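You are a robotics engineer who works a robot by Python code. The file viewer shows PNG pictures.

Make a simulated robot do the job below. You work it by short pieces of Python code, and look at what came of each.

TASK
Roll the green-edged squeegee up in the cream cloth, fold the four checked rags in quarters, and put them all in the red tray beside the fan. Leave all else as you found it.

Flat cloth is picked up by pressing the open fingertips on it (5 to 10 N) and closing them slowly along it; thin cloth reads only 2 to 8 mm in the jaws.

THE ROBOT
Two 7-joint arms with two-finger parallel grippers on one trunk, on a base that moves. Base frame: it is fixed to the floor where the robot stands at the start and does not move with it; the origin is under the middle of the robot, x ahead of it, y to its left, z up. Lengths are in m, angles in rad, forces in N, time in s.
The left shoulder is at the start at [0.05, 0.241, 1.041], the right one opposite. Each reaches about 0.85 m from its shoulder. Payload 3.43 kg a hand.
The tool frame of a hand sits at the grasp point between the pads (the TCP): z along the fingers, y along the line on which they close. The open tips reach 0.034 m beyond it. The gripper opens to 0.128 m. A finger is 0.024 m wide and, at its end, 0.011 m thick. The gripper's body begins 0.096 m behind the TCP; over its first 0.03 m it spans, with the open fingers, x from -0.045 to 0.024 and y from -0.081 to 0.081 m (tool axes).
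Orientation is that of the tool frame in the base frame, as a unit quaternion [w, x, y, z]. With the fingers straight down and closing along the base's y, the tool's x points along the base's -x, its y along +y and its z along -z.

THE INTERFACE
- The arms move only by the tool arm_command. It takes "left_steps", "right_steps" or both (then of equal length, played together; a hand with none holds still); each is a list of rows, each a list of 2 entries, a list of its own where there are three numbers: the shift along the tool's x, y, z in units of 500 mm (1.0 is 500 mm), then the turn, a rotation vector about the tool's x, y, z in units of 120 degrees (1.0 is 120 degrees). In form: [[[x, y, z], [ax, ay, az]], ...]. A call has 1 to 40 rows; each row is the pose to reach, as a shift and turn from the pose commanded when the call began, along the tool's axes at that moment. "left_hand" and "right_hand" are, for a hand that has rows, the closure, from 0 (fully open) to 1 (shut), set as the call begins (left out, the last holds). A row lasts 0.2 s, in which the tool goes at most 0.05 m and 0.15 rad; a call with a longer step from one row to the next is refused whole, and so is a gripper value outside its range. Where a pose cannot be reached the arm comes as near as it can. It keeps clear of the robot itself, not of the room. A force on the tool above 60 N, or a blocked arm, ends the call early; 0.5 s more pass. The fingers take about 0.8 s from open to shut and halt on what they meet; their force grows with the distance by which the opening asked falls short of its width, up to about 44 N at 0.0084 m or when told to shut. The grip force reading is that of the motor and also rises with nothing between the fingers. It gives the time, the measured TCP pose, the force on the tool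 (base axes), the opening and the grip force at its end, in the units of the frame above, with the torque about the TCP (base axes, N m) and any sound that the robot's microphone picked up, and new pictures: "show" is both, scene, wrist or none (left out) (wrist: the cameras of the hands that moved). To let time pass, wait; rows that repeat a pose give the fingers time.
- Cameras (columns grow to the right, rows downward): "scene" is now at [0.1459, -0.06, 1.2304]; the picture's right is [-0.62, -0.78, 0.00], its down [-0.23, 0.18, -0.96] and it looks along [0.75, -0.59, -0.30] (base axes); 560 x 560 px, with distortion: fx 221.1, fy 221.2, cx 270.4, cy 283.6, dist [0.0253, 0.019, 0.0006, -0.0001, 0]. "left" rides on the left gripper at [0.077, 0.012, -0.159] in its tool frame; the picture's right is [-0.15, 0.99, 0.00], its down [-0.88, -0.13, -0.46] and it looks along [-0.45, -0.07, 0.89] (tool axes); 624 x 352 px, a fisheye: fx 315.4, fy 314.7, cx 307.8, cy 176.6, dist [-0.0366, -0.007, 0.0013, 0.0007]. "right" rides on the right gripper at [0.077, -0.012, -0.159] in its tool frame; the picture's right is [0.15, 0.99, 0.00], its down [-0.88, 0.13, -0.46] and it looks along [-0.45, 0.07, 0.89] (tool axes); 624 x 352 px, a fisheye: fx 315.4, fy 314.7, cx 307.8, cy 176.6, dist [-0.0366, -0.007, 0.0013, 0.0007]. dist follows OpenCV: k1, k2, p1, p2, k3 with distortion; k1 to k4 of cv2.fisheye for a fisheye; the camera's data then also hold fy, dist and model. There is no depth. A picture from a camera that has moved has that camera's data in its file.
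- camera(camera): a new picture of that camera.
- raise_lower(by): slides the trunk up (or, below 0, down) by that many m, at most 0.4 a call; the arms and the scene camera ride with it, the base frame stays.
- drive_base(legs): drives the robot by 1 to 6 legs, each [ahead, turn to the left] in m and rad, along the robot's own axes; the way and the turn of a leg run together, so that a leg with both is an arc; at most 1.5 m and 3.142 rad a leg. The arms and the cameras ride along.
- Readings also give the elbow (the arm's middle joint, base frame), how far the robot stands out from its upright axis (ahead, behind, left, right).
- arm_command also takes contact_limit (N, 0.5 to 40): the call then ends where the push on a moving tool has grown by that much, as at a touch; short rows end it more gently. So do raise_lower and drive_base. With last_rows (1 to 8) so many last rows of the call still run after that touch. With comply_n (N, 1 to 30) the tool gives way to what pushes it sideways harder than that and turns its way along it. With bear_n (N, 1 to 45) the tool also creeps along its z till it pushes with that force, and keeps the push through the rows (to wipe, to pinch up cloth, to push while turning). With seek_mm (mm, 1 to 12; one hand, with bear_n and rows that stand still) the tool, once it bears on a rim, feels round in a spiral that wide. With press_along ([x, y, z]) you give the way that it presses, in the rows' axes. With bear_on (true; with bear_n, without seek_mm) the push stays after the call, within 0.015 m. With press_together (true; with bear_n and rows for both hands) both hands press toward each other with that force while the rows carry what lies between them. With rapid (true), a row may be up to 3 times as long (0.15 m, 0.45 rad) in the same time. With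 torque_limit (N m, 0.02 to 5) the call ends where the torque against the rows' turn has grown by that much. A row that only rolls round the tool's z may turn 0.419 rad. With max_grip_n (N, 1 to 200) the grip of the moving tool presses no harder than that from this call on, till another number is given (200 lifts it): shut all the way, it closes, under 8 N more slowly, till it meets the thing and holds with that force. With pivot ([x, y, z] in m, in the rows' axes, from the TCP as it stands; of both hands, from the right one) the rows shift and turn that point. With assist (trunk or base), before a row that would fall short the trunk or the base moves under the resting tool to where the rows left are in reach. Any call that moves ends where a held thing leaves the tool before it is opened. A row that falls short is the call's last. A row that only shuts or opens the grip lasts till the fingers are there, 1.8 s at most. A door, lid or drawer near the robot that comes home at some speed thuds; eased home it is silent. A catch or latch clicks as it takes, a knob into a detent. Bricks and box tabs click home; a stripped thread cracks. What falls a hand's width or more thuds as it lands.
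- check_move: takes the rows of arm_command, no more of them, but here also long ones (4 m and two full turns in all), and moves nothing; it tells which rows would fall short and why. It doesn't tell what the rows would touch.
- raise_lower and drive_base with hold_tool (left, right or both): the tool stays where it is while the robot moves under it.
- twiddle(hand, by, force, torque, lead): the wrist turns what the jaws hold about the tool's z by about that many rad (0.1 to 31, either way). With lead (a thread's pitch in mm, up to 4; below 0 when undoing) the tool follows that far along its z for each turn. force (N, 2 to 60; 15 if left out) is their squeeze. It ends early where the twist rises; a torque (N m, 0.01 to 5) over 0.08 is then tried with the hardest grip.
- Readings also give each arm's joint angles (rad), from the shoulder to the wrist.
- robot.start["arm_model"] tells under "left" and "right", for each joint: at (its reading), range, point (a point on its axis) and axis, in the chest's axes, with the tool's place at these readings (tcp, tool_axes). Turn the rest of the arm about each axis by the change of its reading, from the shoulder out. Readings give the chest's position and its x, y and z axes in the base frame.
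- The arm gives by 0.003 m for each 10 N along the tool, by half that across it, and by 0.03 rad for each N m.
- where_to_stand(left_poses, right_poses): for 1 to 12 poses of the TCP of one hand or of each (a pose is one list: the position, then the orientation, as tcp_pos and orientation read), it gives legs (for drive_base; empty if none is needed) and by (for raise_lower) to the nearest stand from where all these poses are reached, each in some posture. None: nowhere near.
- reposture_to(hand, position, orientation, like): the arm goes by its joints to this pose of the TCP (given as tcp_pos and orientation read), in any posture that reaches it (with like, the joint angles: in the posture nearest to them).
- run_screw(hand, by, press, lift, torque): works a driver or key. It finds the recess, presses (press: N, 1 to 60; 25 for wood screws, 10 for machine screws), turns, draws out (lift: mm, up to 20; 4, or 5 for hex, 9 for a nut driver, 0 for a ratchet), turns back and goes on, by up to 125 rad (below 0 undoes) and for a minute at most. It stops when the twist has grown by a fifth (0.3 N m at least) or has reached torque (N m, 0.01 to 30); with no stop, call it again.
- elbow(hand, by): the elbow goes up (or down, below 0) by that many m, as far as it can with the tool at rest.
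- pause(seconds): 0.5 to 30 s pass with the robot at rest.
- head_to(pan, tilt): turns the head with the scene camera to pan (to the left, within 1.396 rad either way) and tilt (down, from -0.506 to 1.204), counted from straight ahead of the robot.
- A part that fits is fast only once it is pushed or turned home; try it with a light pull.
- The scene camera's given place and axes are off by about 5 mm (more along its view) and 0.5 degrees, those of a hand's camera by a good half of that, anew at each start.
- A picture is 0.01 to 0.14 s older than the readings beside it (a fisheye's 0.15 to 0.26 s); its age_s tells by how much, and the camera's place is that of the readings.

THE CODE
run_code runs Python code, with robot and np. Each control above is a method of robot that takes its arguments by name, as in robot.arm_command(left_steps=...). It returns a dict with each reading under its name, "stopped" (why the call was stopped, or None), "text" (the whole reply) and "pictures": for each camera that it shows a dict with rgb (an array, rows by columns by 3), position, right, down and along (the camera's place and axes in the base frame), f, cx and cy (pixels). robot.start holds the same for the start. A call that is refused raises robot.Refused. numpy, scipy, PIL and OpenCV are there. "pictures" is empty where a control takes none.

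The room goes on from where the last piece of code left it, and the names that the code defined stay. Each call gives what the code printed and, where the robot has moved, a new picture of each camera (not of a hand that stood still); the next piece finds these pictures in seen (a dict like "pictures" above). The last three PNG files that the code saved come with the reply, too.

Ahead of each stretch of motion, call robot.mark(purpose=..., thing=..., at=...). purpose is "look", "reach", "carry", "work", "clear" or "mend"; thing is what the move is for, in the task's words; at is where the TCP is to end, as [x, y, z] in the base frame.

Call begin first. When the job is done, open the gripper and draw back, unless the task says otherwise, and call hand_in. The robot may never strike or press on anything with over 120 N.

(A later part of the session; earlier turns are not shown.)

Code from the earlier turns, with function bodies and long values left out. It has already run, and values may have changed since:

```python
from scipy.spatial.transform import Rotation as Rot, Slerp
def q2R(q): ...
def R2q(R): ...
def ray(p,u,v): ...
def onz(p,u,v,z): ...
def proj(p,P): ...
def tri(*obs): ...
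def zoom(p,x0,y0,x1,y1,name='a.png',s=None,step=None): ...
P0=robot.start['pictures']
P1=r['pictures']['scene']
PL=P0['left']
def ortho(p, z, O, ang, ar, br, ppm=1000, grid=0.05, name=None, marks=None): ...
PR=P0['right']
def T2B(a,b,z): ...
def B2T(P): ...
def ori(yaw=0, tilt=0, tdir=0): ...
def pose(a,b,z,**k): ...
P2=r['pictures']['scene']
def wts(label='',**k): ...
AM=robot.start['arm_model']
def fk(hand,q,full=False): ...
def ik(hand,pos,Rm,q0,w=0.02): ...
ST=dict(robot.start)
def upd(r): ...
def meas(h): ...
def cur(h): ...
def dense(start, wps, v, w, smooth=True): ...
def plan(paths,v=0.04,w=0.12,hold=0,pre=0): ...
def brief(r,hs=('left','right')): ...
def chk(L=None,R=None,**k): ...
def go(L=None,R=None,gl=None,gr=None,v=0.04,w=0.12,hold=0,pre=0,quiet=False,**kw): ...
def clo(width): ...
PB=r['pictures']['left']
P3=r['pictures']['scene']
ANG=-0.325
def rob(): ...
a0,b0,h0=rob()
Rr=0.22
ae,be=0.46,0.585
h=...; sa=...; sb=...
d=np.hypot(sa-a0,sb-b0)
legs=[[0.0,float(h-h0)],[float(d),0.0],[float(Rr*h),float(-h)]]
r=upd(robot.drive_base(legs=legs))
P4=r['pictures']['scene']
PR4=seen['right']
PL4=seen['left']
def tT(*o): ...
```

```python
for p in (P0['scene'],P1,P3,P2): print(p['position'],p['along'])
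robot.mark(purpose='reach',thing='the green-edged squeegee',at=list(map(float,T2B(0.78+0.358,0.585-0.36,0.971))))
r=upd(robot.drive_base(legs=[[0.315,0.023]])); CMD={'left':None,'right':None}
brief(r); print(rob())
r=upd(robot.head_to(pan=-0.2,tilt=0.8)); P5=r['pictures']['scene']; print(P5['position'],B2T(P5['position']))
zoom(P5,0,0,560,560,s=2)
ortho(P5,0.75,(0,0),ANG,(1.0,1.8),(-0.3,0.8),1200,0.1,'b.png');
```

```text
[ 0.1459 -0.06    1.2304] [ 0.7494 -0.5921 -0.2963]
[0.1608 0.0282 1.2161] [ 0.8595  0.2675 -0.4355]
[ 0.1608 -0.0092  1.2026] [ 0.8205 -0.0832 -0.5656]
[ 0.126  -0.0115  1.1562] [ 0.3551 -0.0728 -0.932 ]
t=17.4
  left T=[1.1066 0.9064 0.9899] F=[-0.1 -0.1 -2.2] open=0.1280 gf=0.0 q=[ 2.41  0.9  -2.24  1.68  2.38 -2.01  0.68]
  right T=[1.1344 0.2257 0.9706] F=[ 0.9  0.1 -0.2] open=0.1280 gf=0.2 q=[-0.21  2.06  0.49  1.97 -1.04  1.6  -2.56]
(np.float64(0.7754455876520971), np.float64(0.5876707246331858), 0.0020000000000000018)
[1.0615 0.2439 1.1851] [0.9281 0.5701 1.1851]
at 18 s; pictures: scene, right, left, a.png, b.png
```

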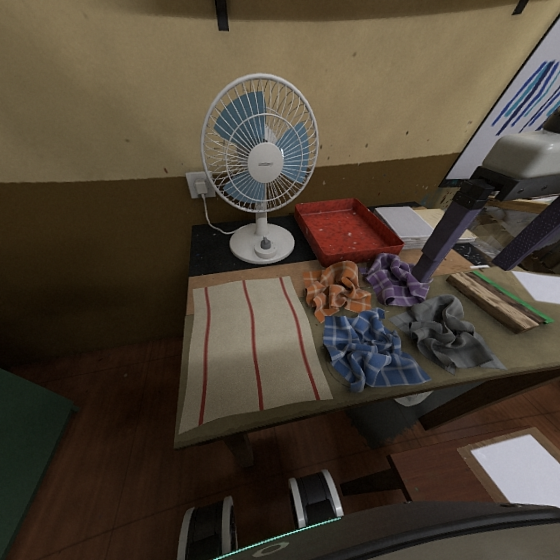

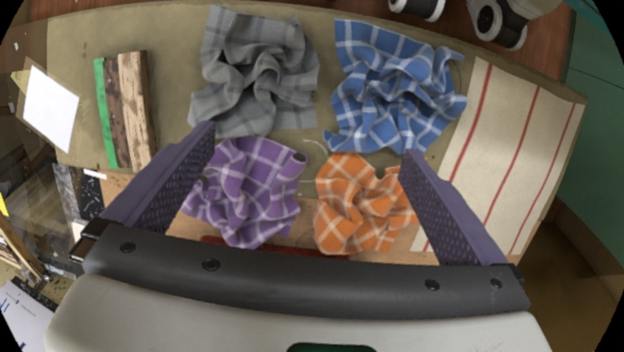

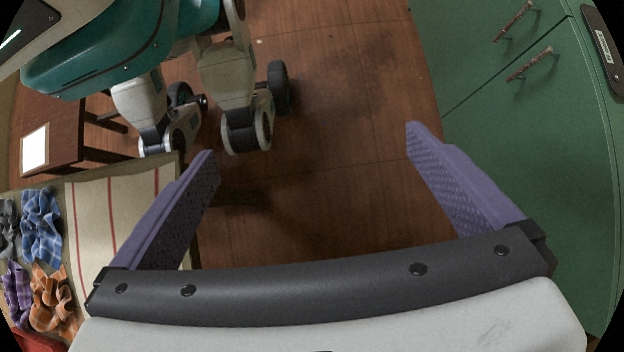

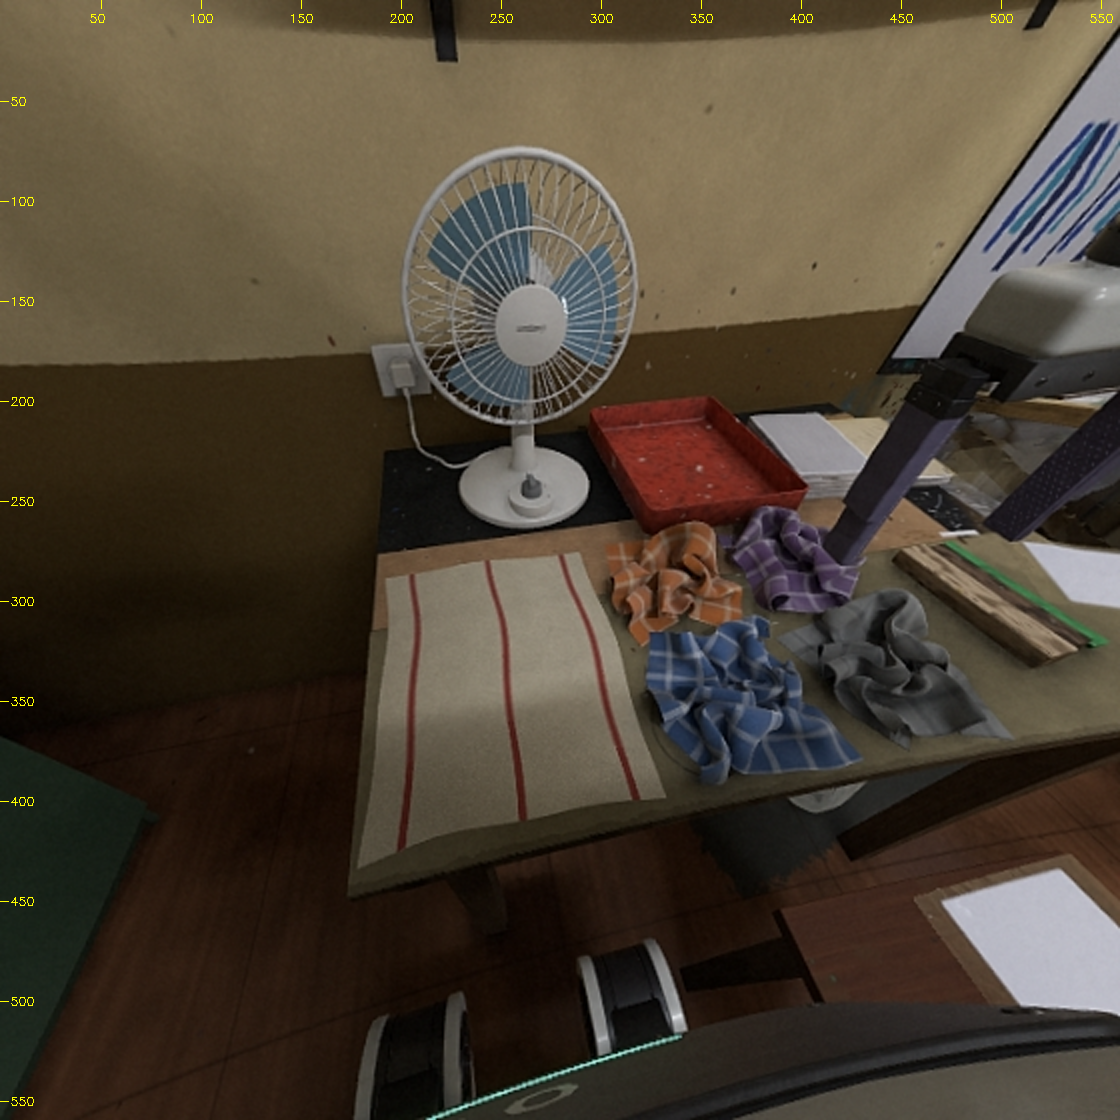

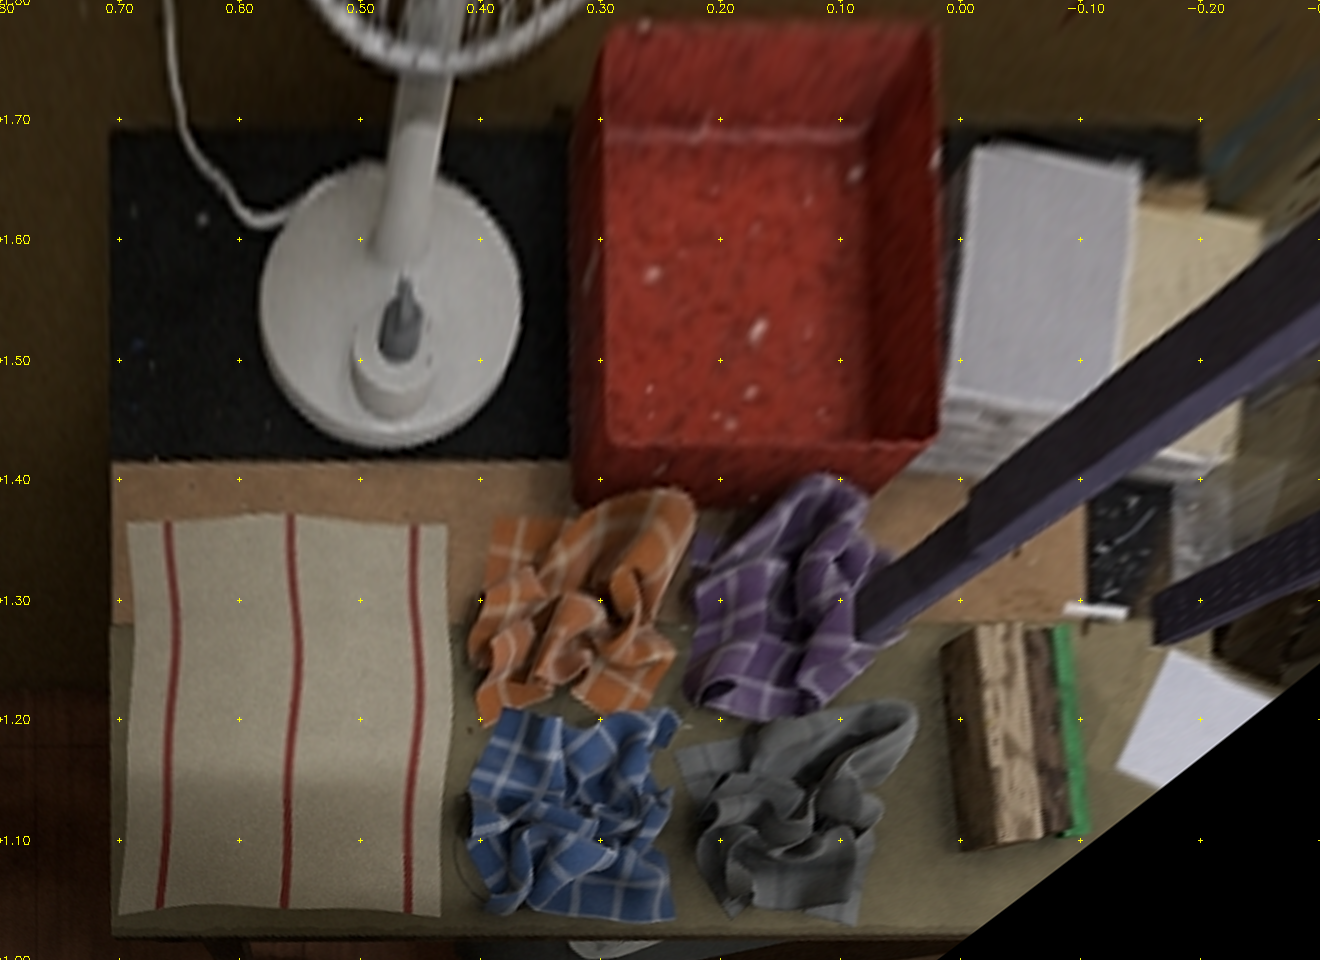

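```python
PR5=seen['right']; PL5=seen['left']
zoom(PR5,70,30,200,190,'a.png',s=6,step=10)
zoom(P5,430,255,560,345,'b.png',s=10,step=10)
zoom(PR5,170,0,480,265,'c.png',s=4)
```

```text
at 18 s; pictures: a.png, b.png, c.png
```

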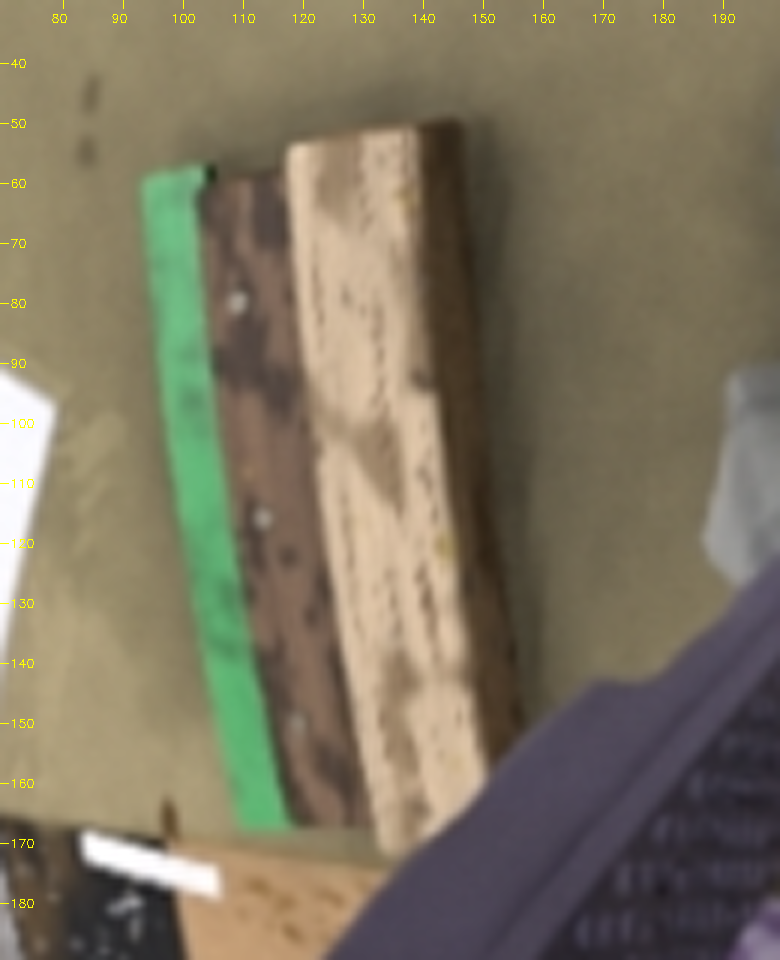

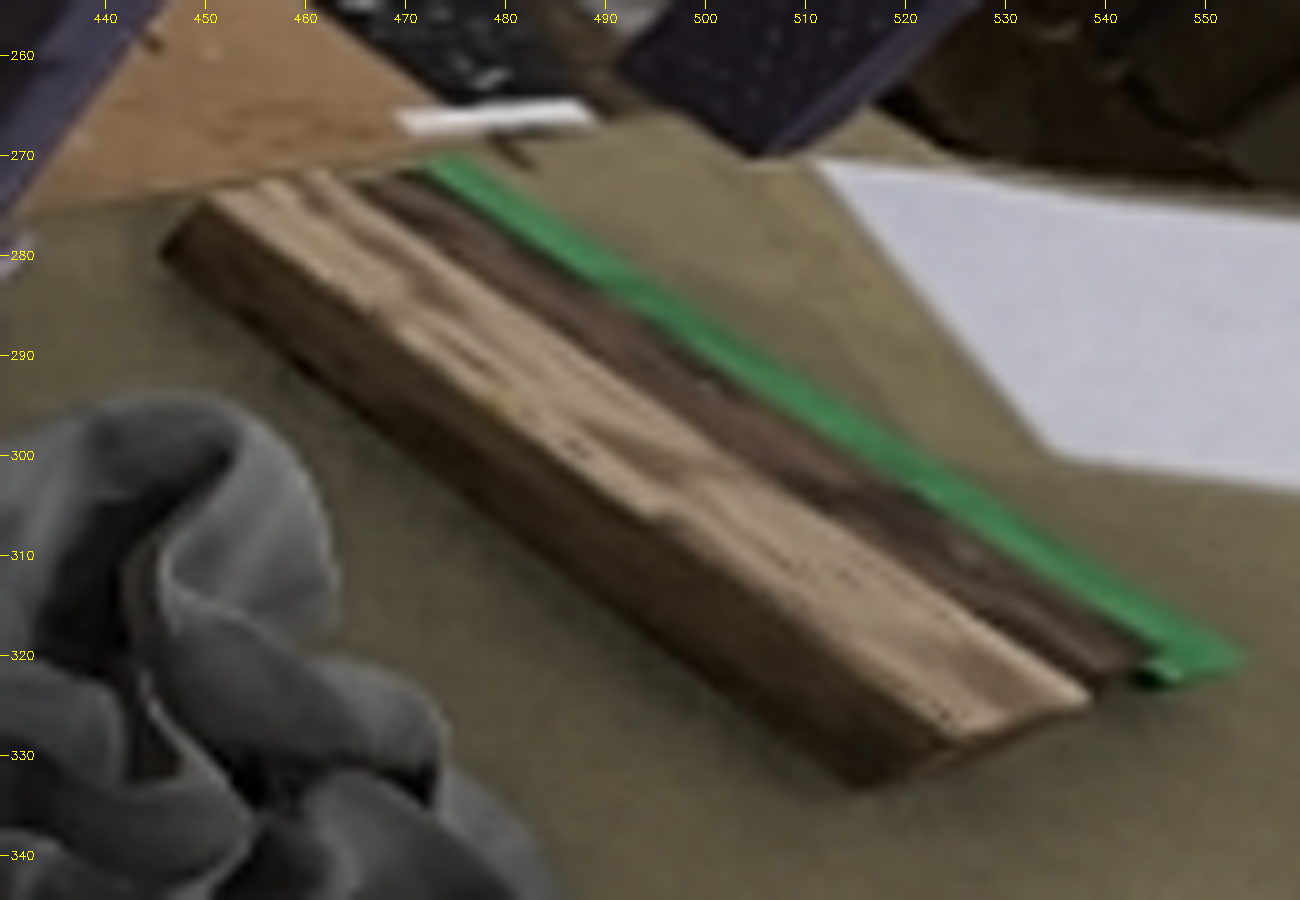

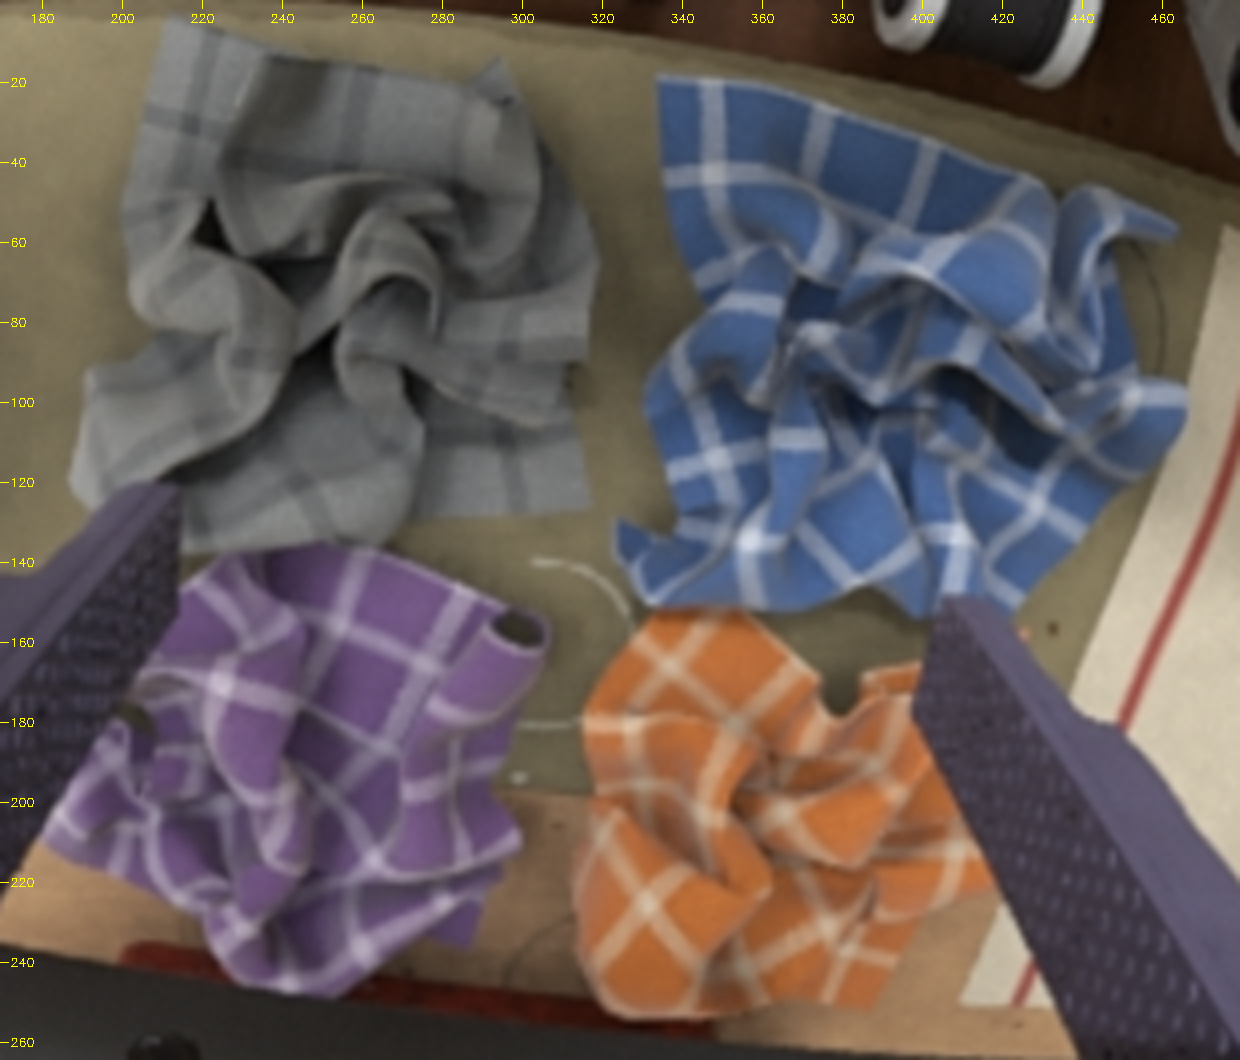

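```python
print('handle near outer top',tT((P5,525,328.5),(PR5,139,50.5)))
print('handle near inner top',tT((P5,538.5,324),(PR5,117,53)))
print('handle near outer bottom',tT((P5,515,333),(PR5,146,49.5)))
print('blade near tip',tT((P5,554.5,320.5),(PR5,93,59)))
print('blade far tip',tT((P5,475.5,269.5),(PR5,109,167.5)))
print('handle far inner top',tT((P5,461.5,271.5),(PR5,133,171.5)))
print('far outer bottom',B2T(onz(P5,445.5,280,0.752)),'near outer bottom',B2T(onz(P5,515,333,0.752)))
for n,a,b in [('cloth FR',(332.5,399),(476,56)),('cloth FL',(178.5,434),(584,105)),('cloth BR',(289.5,275.5),(409.5,250.5))]:
    print(n,tT((P5,*a),(PR5,*b)),B2T(onz(P5,*a,0.751)),B2T(onz(PR5,*b,0.751)))
ortho(PR5,0.752,(0,0),ANG,(1.0,1.42),(-0.15,0.72),1600,0.05,'a.png');
```

```text
handle near outer top (array([1.0911, 0.0086, 0.7776]), [0.0048, 0.0048])
handle near inner top (array([ 1.0948, -0.0259,  0.7779]), [0.0037, 0.0037])
handle near outer bottom (array([1.0929, 0.0073, 0.7556]), [0.004, 0.004])
blade near tip (array([ 1.1019, -0.0768,  0.7684]), [0.0048, 0.0048])
blade far tip (array([ 1.2608, -0.0495,  0.7789]), [0.0027, 0.0027])
handle far inner top (array([ 1.2568, -0.0015,  0.7851]), [0.0033, 0.0033])
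far outer bottom [1.2587 0.0181 0.752 ] near outer bottom [1.0906 0.0007 0.752 ]
cloth FR (array([1.0386, 0.4341, 0.7478]), [0.0033, 0.0033]) [1.0346 0.4342 0.751 ] [1.0419 0.4335 0.751 ]
cloth FL (array([1.0408, 0.7038, 0.7416]), [0.0016, 0.0016]) [1.0369 0.7004 0.751 ] [1.0427 0.693  0.751 ]
cloth BR (array([1.3616, 0.4267, 0.7506]), [0.0, 0.0]) [1.3612 0.4268 0.751 ] [1.3612 0.4265 0.751 ]
at 18 s; pictures: a.png
```

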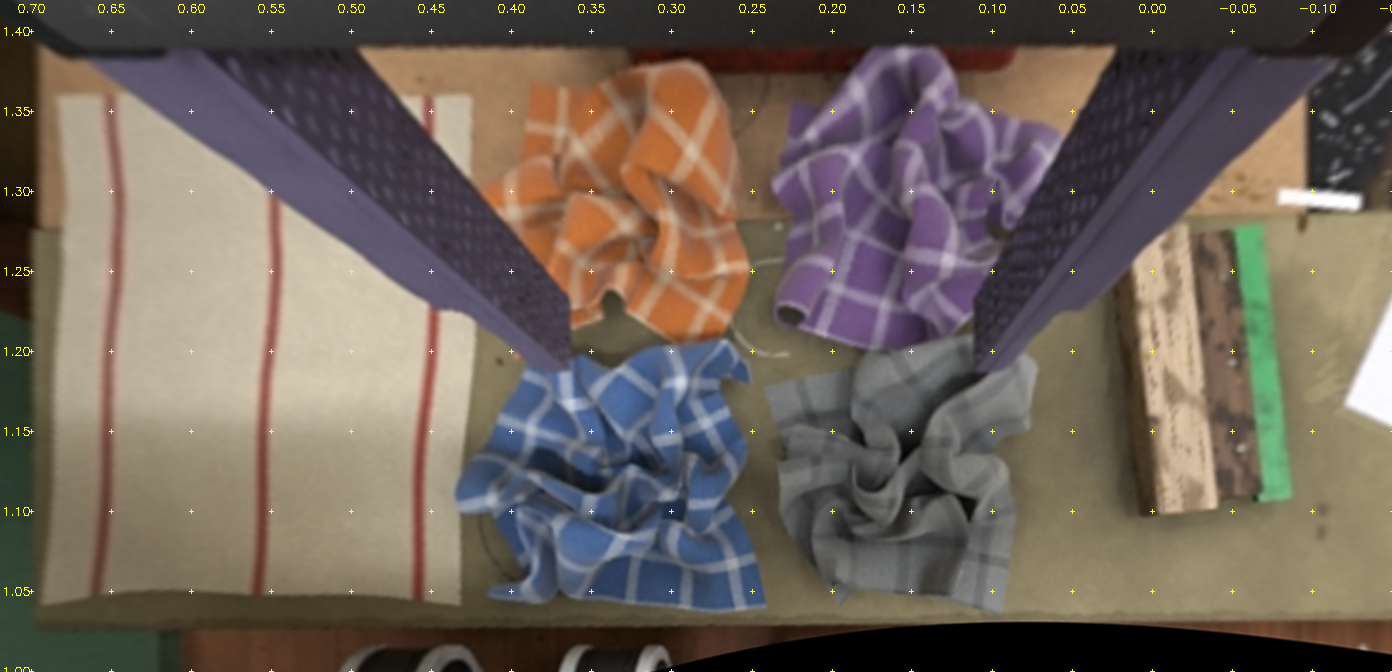

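```python
def W(a,b,z,yaw=0,tilt=0,tdir=0,v=None):
    x=(T2B(a,b,z),ori(yaw,tilt,tdir))
    return x if v is None else x+(v,)
def chest():
    return np.array(ST['chest position']),np.array(ST['chest axes']).T
def ikT(h,w,q0,wt=0.02):
    c,A=chest(); return ik(h,A.T@(w[0]-c),A.T@w[1].as_matrix(),np.array(q0,float),wt)
def track(h,wps,q0=None,show=True):
    q=np.array(ST[h+'_joint angles'] if q0 is None else q0,float); c,A=chest()
    p,R=fk(h,q); start=(A@p+c,Rot.from_matrix(A@R))
    for w in wps:
        sl=Slerp([0,1],Rot.concatenate([start[1],w[1]]))
        for s in np.linspace(0,1,6)[1:]:
            q,ep,er=ikT(h,(start[0]+(w[0]-start[0])*s,sl(s)),q)
        start=w
        if show: print(B2T(w[0]),np.round(q,2),round(ep,4),round(er,3),'elbow',B2T(A@fk(h,q,True)[2][3]+c))
    return q
pathS=[W(1.18,-0.024,0.88,0.11),W(1.18,-0.024,0.789,0.11),W(1.18,0.0,0.89,0.11),W(1.19,0.50,0.89,1.4),W(1.194,0.563,0.79,1.571)]
track('right',pathS)
qflip=[-0.206,2.056,0.494,1.974,2.106,-1.604,0.584]
print('flip'); track('right',pathS,qflip)
p0,R0=cur('right')
def longrows(h,wps):
    p0,R0=cur(h)
    return [[list(map(float,R0.inv().apply(w[0]-p0)/0.5)),list(map(float,(R0.inv()*w[1]).as_rotvec()/(2*np.pi/3)))] for w in wps]
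print(robot.check_move(right_steps=longrows('right',pathS))['text'])
pathT=[W(1.18,-0.024,0.88,0.11),W(1.18,-0.024,0.789,0.11),W(1.18,0.0,0.89,0.11),W(1.19,0.50,0.89,-1.4),W(1.194,0.563,0.79,-1.571)]
print(robot.check_move(right_steps=longrows('right',pathT))['text'])
```

```text
[ 1.18  -0.024  0.88 ] [-0.4   1.74  0.45  1.56 -1.57  1.59 -2.98] 0.0283 0.267 elbow [0.8672 0.0415 1.0912]
[ 1.18  -0.024  0.789] [-0.49  1.78  0.23  1.58 -1.57  1.28 -2.98] 0.0226 0.244 elbow [0.8757 0.0429 1.0923]
[1.18 0.   0.89] [-0.59  1.72  0.72  1.58 -1.57  1.68 -2.98] 0.0242 0.218 elbow [0.8716 0.0407 1.0814]
[1.19 0.5  0.89] [-1.13  2.55  1.37  2.06 -1.36  1.38 -2.98] 0.0215 0.199 elbow [1.0705 0.1876 1.1512]
[1.194 0.563 0.79 ] [-1.13  2.55  1.06  2.2  -1.66  0.9  -2.98] 0.0555 0.353 elbow [1.0719 0.1858 1.1454]
flip
[ 1.18  -0.024  0.88 ] [-0.47  1.88  0.35  1.26  1.88 -1.53 -0.3 ] 0.0 0.0 elbow [0.8892 0.0523 1.1229]
[ 1.18  -0.024  0.789] [-0.68  1.85  0.34  1.29  1.89 -1.3  -0.3 ] 0.0 0.0 elbow [0.8981 0.0489 1.1002]
[1.18 0.   0.89] [-0.41  1.88  0.35  1.35  1.86 -1.56 -0.22] 0.0 0.0 elbow [0.8838 0.0518 1.125 ]
[1.19 0.5  0.89] [-1.13  2.55  1.33  1.93  1.91 -1.38 -0.13] 0.0147 0.085 elbow [1.0707 0.1875 1.1506]
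[1.194 0.563 0.79 ] [-1.13  2.55  1.06  2.06  1.77 -0.92 -0.23] 0.0567 0.269 elbow [1.0719 0.1858 1.1455]
right hand would fall short: row 1, 2, 3, 4, 5 (row 1: joint 7 at its end (1 is at the shoulder); short by 0.11 m and 0.052 rad; another posture of the arm reaches the last pose; with assist the robot looks for a place from which the rows are in reach)
right hand would fall short: row 1, 2, 3, 4, 5 (row 1: joint 7 at its end (1 is at the shoulder); short by 0.11 m and 0.052 rad; another posture of the arm reaches the last pose; with assist the robot looks for a place from which the rows are in reach)
at 18 s; pictures: scene
```

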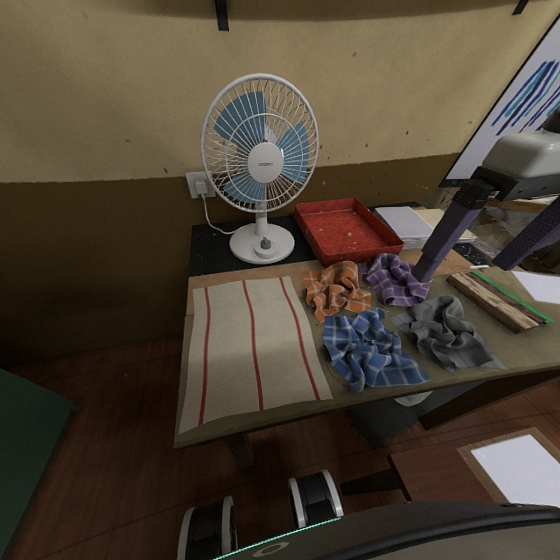

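```python
LO,HI=np.array(AM['right']['range']).T
def margin(q): return np.min(np.minimum(q-LO,HI-q))
rng=np.random.default_rng(0)
def family(h,w,dz=0,n=25):
    c,A=chest(); c=c+[0,0,dz]; out=[]
    for i in range(n):
        q0=LO+(HI-LO)*rng.uniform(0.1,0.9,7); q0[4]=2.0; q0[5]=-1.5; q0[6]=0
        q,ep,er=ik(h,A.T@(w[0]-c),A.T@w[1].as_matrix(),q0,0.005)
        if ep<1e-3 and er<5e-3 and q[5]<0:
            e=B2T(A@fk(h,q,True)[2][3]+c); out.append((e[2],q,e))
    out.sort(key=lambda x:x[0]); return out
for dz in (0,0.12):
  for w in (W(1.18,-0.024,0.88,0.11),W(1.194,0.563,0.79,1.571),W(1.05,0.47,0.785,1.571)):
    print(dz,B2T(w[0]))
    o=family('right',w,dz)
    for z,q,e in o[::max(1,len(o)//6)]: print('   ',np.round(q,2),round(margin(q),2),e)
```

```text
0 [ 1.18  -0.024  0.88 ]
    [ 0.94  1.29 -0.45  1.26  1.24 -1.99 -0.31] 0.02 [0.9122 0.0495 1.0007]
    [ 0.94  1.29 -0.45  1.26  1.24 -1.99 -0.31] 0.02 [0.9122 0.0495 1.0007]
    [ 1.28  1.39 -0.95  1.26  1.41 -1.87 -0.28] 0.14 [0.8995 0.0436 1.0314]
    [ 1.54  1.41 -1.28  1.26  1.49 -1.82 -0.27] 0.19 [0.8955 0.0425 1.045 ]
    [ 2.    1.41 -1.84  1.26  1.59 -1.74 -0.27] 0.27 [0.8912 0.0425 1.0651]
    [-0.54  1.84  0.49  1.26  1.81 -1.58 -0.29] 0.43 [0.8883 0.0487 1.1093]
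    [-0.45  1.9   0.31  1.26  1.9  -1.51 -0.31] 0.5 [0.8897 0.0538 1.1275]
0 [1.194 0.563 0.79 ]
    [ 1.11  0.21 -1.08  1.72  1.14 -1.99 -0.26] 0.02 [1.1054 0.2991 0.9123]
    [ 1.11  0.21 -1.08  1.72  1.14 -1.99 -0.26] 0.02 [1.1054 0.2991 0.9123]
    [ 1.16  0.23 -1.14  1.72  1.2  -1.94 -0.24] 0.07 [1.1101 0.2921 0.9259]
    [ 1.24  0.26 -1.23  1.72  1.28 -1.85 -0.21] 0.15 [1.1164 0.2831 0.9482]
    [ 1.39  0.3  -1.41  1.72  1.42 -1.7  -0.17] 0.31 [1.1243 0.2726 0.9906]
    [ 1.48  0.31 -1.51  1.72  1.49 -1.61 -0.16] 0.39 [1.1268 0.2701 1.015 ]
    [ 1.63  0.3  -1.69  1.72  1.61 -1.47 -0.16] 0.54 [1.1279 0.2712 1.0565]
0 [1.05  0.47  0.785]
    [ 1.01  0.57 -1.12  2.41  1.33 -1.99  0.11] 0.02 [1.0601 0.1931 0.9041]
    [ 1.01  0.57 -1.12  2.41  1.33 -1.99  0.11] 0.02 [1.0601 0.1931 0.9041]
    [ 1.01  0.57 -1.12  2.41  1.33 -1.99  0.11] 0.02 [1.0601 0.1931 0.9041]
    [ 1.08  0.6  -1.19  2.41  1.36 -1.92  0.12] 0.09 [1.0656 0.1862 0.9228]
    [ 1.18  0.62 -1.28  2.41  1.39 -1.84  0.14] 0.11 [1.0713 0.1797 0.9455]
    [ 1.48  0.66 -1.57  2.41  1.48 -1.59  0.17] 0.11 [1.0826 0.1711 1.0177]
    [ 1.82  0.62 -1.89  2.41  1.58 -1.3   0.19] 0.11 [1.0841 0.1819 1.1001]
0.12 [ 1.18  -0.024  0.88 ]
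    [ 0.44  1.02  0.09  1.28  0.89 -1.92 -0.43] 0.09 [0.9127 0.0796 1.0253]
    [ 0.43  1.09  0.01  1.28  0.99 -1.87 -0.38] 0.14 [0.905  0.0706 1.0394]
    [ 0.5   1.27 -0.3   1.28  1.25 -1.7  -0.3 ] 0.31 [0.8906 0.0513 1.0844]
    [ 0.84  1.39 -0.84  1.28  1.46 -1.55 -0.27] 0.46 [0.887  0.0428 1.1253]
    [ 1.12  1.42 -1.19  1.28  1.53 -1.49 -0.26] 0.51 [0.8875 0.0415 1.1403]
    [ 1.33  1.43 -1.43  1.28  1.57 -1.46 -0.26] 0.55 [0.8883 0.0412 1.1488]
    [ 1.42  1.43 -1.54  1.28  1.59 -1.45 -0.26] 0.56 [0.8887 0.0412 1.1522]
    [ 2.01  1.4  -2.26  1.28  1.72 -1.35 -0.27] 0.3 [0.8936 0.0426 1.1791]
0.12 [1.194 0.563 0.79 ]
    [ 0.71  0.12 -0.93  1.63  0.66 -1.94 -0.54] 0.07 [1.0365 0.3242 0.9332]
    [ 0.8   0.18 -1.06  1.63  0.8  -1.86 -0.45] 0.15 [1.0553 0.3059 0.9547]
    [ 0.92  0.24 -1.2   1.63  0.94 -1.76 -0.36] 0.25 [1.0743 0.2907 0.9819]
    [ 0.99  0.26 -1.29  1.63  1.02 -1.69 -0.32] 0.31 [1.0847 0.2841 0.9995]
    [ 1.11  0.28 -1.44  1.63  1.13 -1.59 -0.26] 0.42 [1.0998 0.2775 1.0299]
    [ 1.31  0.29 -1.68  1.63  1.31 -1.4  -0.19] 0.6 [1.1188 0.2771 1.0809]
0.12 [1.05  0.47  0.785]
    [ 0.43  0.52 -0.98  2.28  0.71 -1.99 -0.31] 0.02 [0.9526 0.2066 0.9135]
    [ 0.48  0.54 -1.03  2.28  0.75 -1.95 -0.27] 0.05 [0.9618 0.2    0.9223]
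    [ 0.63  0.61 -1.18  2.28  0.84 -1.85 -0.16] 0.16 [0.9887 0.184  0.951 ]
    [ 0.72  0.63 -1.27  2.28  0.89 -1.79 -0.11] 0.22 [1.0026 0.1779 0.9676]
    [ 0.91  0.66 -1.47  2.28  0.97 -1.66 -0.01] 0.24 [1.0302 0.1704 1.005 ]
    [ 1.16  0.66 -1.72  2.28  1.06 -1.49  0.09] 0.24 [1.0611 0.1714 1.0551]
    [ 1.61  0.51 -2.18  2.28  1.19 -1.11  0.28] 0.24 [1.1059 0.2095 1.1603]
at 18 s; pictures: none, as the robot has not moved
```

```python
wh=W(1.18,-0.024,0.92,0.11)
robot.mark(purpose='reach',thing='the green-edged squeegee',at=list(map(float,wh[0])))
r=upd(robot.raise_lower(by=0.08)); CMD={'left':None,'right':None}
print(r['chest position'])
q1,ep,er=ikT('right',wh,[1.2,1.4,-1.3,1.28,1.53,-1.6,-0.26]); print(q1,ep,er)
q0=np.array(ST['right_joint angles']); c,A=chest()
for s in np.linspace(0,1,9):
    p,R,pts=fk('right',q0+(q1-q0)*s,True); print(B2T(A@p+c),B2T(A@pts[3]+c))
try:
    r=upd(robot.reposture_to(hand='right',position=list(map(float,wh[0])),orientation=R2q(wh[1]),like=list(map(float,q1))))
    brief(r)
except robot.Refused as e: print('refused',e)
```

```text
[0.9235, 0.3078, 1.1207]
[ 1.3516  1.4276 -1.1936  1.2853  1.4954 -1.7153 -0.264 ] 3.2431254624810437e-06 1.6238589517324343e-05
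[1.1353 0.2256 1.0497] [0.8754 0.0755 1.2668]
[1.1973 0.2806 1.0966] [0.8475 0.0628 1.2482]
[1.2708 0.2637 1.195 ] [0.8279 0.0523 1.2239]
[1.3238 0.1573 1.2792] [0.8179 0.0443 1.1967]
[1.3403 0.0051 1.2865] [0.8176 0.0387 1.1696]
[ 1.3251 -0.1187  1.2035] [0.8264 0.0357 1.1455]
[ 1.2897 -0.1593  1.0732] [0.8428 0.0352 1.127 ]
[ 1.2403 -0.1138  0.9626] [0.8647 0.0371 1.1162]
[ 1.1801 -0.024   0.92  ] [0.8894 0.0412 1.1143]
t=26.3
  left T=[1.1072 0.9065 1.0697] F=[ 0.4  1.2 -1.6] open=0.1280 gf=0.1 q=[ 2.41  0.9  -2.24  1.68  2.38 -2.01  0.68]
  right T=[ 1.1806 -0.0245  0.9197] F=[-1.5 -0.6 -2.3] open=0.1280 gf=0.0 q=[ 1.37  1.42 -1.22  1.28  1.5  -1.71 -0.27]
at 26 s; pictures: scene, right, left
```

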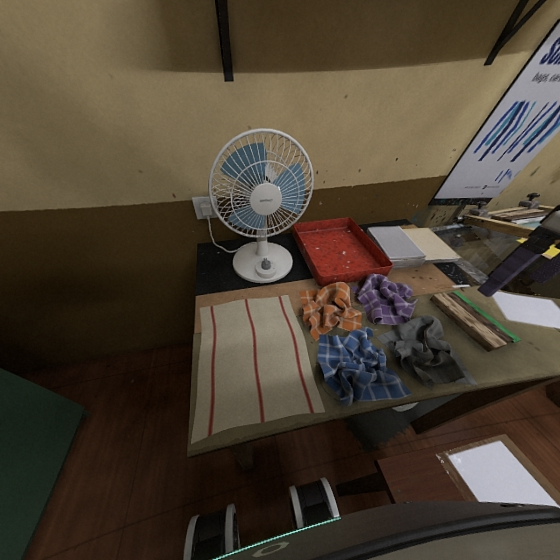

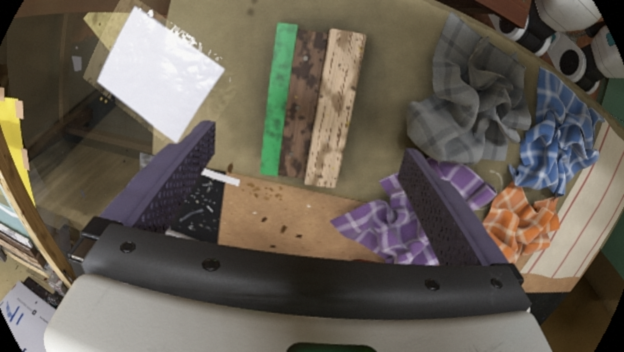

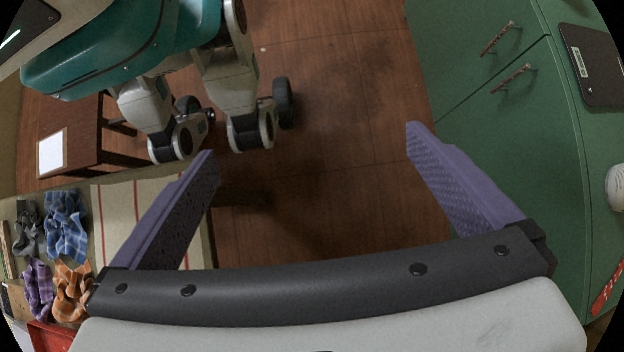

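```python
PR6=seen['right']; P6=seen['scene']
print('handle near outer top',tT((PR6,366.5,35),(PR5,139,50.5)))
print('handle near inner top',tT((PR6,331,28),(PR5,117,53)))
print('blade near tip',tT((PR6,277.5,23),(PR5,93,59)))
print('blade far tip',tT((PR6,260.5,174.5),(PR5,109,167.5)))
print('handle far inner top',tT((PR6,304,185),(PR5,133,171.5)))
ortho(PR6,0.772,(0,0),ANG,(1.05,1.32),(-0.15,0.12),3500,0.025,'a.png');
print(robot.check_move(right_steps=longrows('right',pathS[1:]))['text'])
```

```text
handle near outer top (array([1.0957, 0.0099, 0.7767]), [0.0, 0.0])
handle near inner top (array([ 1.0987, -0.0243,  0.7778]), [0.0005, 0.0005])
blade near tip (array([ 1.1065, -0.0744,  0.7687]), [0.0003, 0.0003])
blade far tip (array([ 1.269 , -0.0559,  0.7704]), [0.0002, 0.0002])
handle far inner top (array([ 1.2661, -0.0069,  0.7764]), [0.0004, 0.0004])
every row is in reach
at 26 s; pictures: scene, a.png
```

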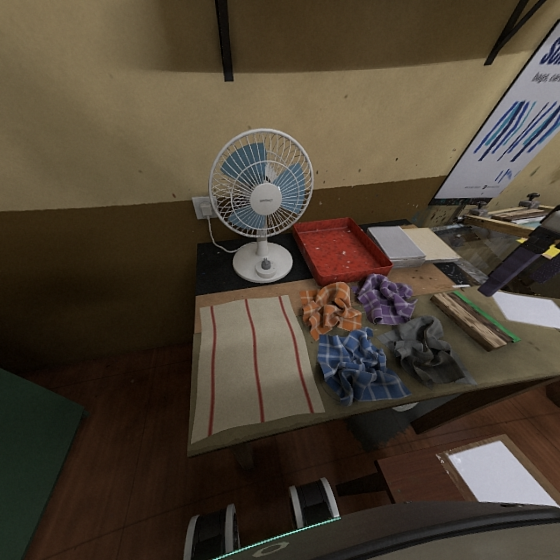

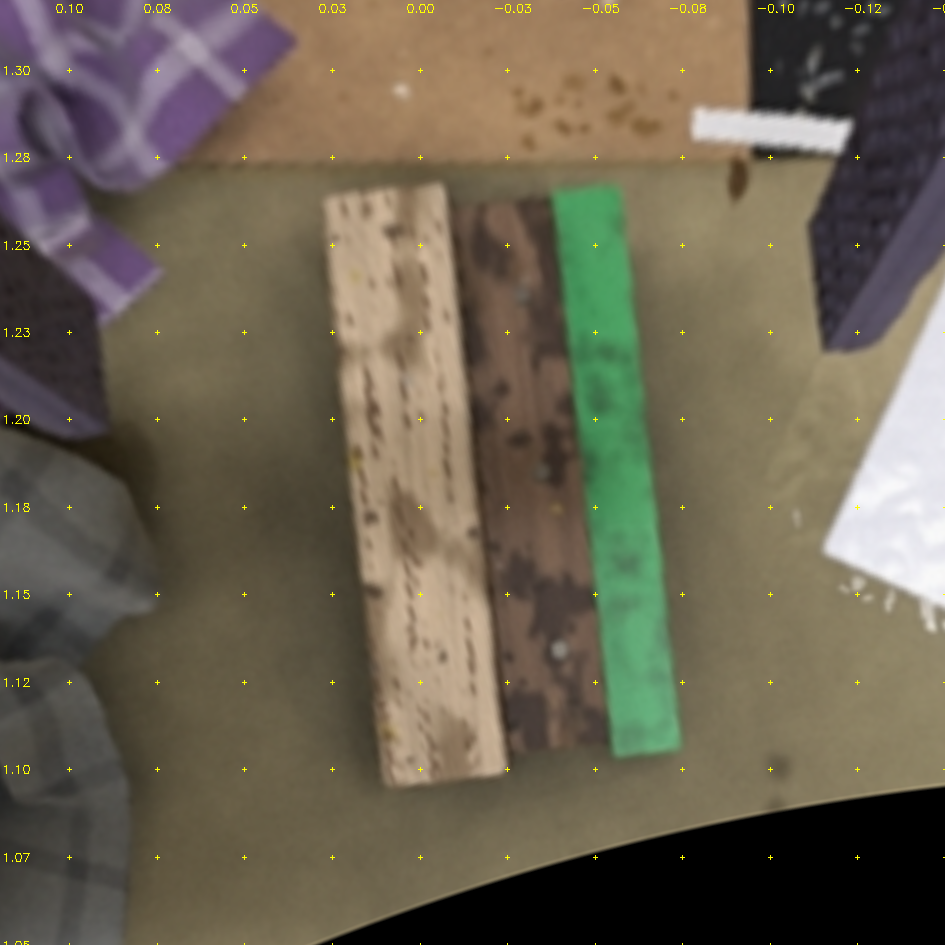

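```python
g=W(1.184,-0.023,0.790,0.105)
robot.mark(purpose='reach',thing='the green-edged squeegee',at=list(map(float,g[0])))
r=go(R=[W(1.184,-0.023,0.83,0.105),g+(0.02,)],gr=clo(0.11))
r=go(R=[g],gr=1.0,max_grip_n=18,hold=2)
```

```text
t=27.8
  right T=[ 1.1838 -0.0229  0.7905] F=[-1.2  0.6 -0.4] open=0.1100 gf=0.1 q=[ 1.1   1.39 -1.31  1.24  1.55 -1.35 -0.26]
  > right joints allow a turn about the tool's z of: [3.142, -2.618]
t=29.9
  right T=[ 1.1837 -0.023   0.7904] F=[-0.6  0.7  0.4] open=0.0856 gf=16.2 q=[ 1.1   1.39 -1.31  1.24  1.55 -1.35 -0.26]
  > right joints allow a turn about the tool's z of: [3.142, -2.618]
at 30 s; pictures: scene, right
```

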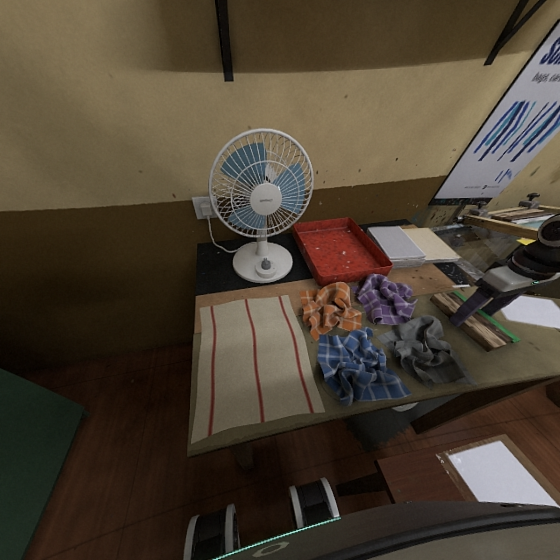

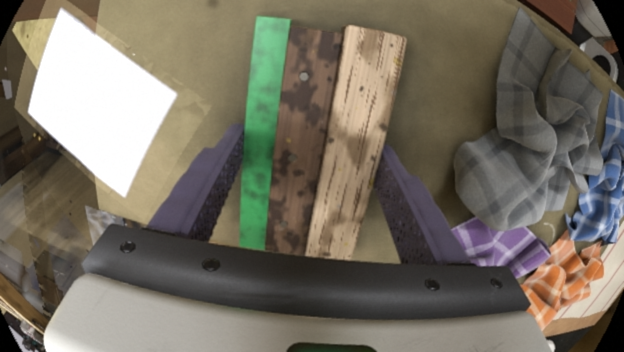

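```python
pl=W(1.202,0.561,0.7925,1.571)
robot.mark(purpose='carry',thing='the green-edged squeegee',at=list(map(float,pl[0])))
Rp=[W(1.184,-0.015,0.87,0.105),W(1.186,0.06,0.895,0.3),W(1.2,0.47,0.885,1.45),W(1.202,0.561,0.83,1.571),pl+(0.015,)]
Lp=[W(1.07,0.79,0.93,-1.571)]
chk(L=Lp,R=Rp)
r=go(L=Lp,R=Rp,gl=clo(0.04))
print(r['left_elbow'],r['right_elbow'])
```

```text
21 rows: every row is in reach
t=34.6
  left T=[1.0696 0.7899 0.9299] F=[0.5 1.1 0. ] open=0.0405 gf=0.2 q=[ 2.15  0.98 -2.    2.43  1.83 -1.38 -0.22]
  right T=[1.2022 0.5614 0.7909] F=[-0.3 -1.3 -0.6] open=0.0856 gf=15.7 q=[ 1.28  0.3  -1.52  1.66  1.28 -1.56 -0.22]
  > left joints allow a turn about the tool's z of: [2.793, -3.316]
  > right joints allow a turn about the tool's z of: [3.491, -2.793]
[1.28, 0.703, 1.218] [1.145, -0.098, 1.035]
at 35 s; pictures: scene, right, left
```

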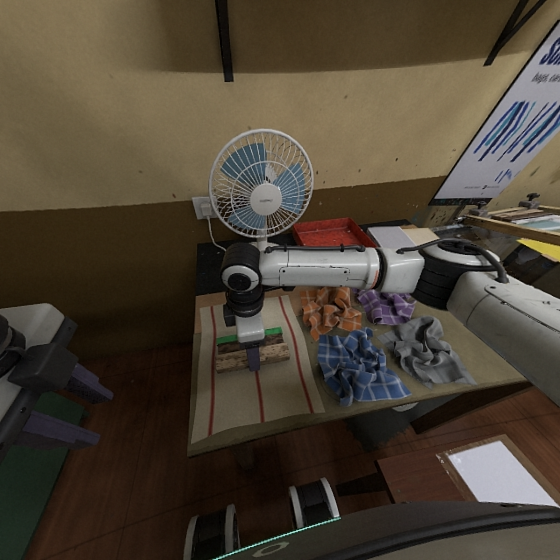

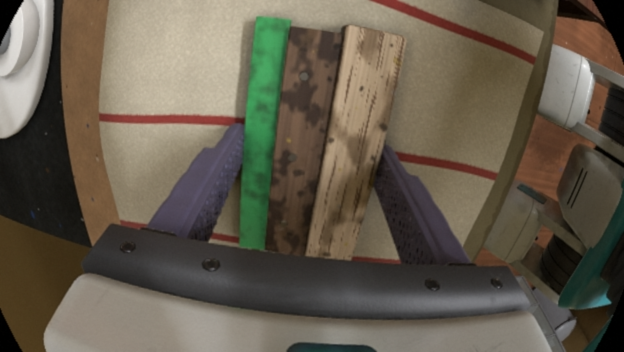

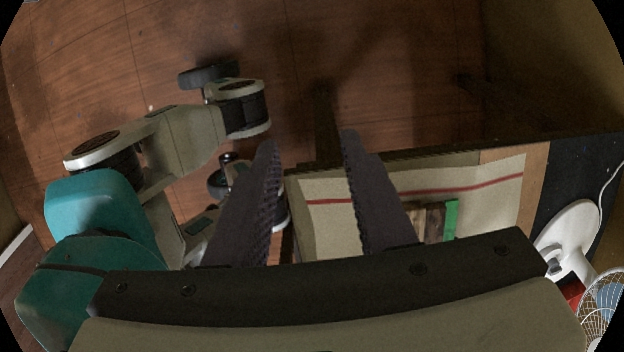

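```python
robot.mark(purpose='clear',thing='the green-edged squeegee',at=list(map(float,T2B(1.202,0.561,0.85))))
r=go(R=[W(1.202,0.561,0.7925,1.571),W(1.202,0.561,0.85,1.571)],gr=clo(0.105),pre=2,quiet=True)
robot.mark(purpose='reach',thing='the cream cloth',at=list(map(float,T2B(1.054,0.475,0.82))))
Lp=[W(1.06,0.67,0.86,-1.571),W(1.055,0.652,0.82,-1.571)]
Rp=[W(1.07,0.48,0.86,1.571),W(1.054,0.475,0.82,1.571)]
chk(L=Lp,R=Rp)
r=go(L=Lp,R=Rp,gl=clo(0.032),gr=clo(0.032),show='both')
PA=r['pictures']
ortho(PA['right'],0.752,(0,0),ANG,(0.98,1.28),(0.38,0.72),2500,0.02,'a.png');
ortho(PA['left'],0.752,(0,0),ANG,(0.98,1.28),(0.38,0.72),2500,0.02,'b.png');
```

```text
6 rows: every row is in reach
t=37.8
  left T=[1.0545 0.6517 0.8202] F=[ 0.2 -0.2  1.3] open=0.0323 gf=0.0 q=[ 1.84  0.33 -2.06  2.26  1.52 -1.1   0.31]
  right T=[1.0542 0.4754 0.818 ] F=[ 0.   1.  -0.7] open=0.0766 gf=0.0 q=[ 1.23  0.64 -1.52  2.35  1.26 -1.66  0.13]
  > left joints allow a turn about the tool's z of: [3.316, -2.618]
  > right joints allow a turn about the tool's z of: [2.967, -3.142]
at 38 s; pictures: scene, right, left, a.png, b.png
```

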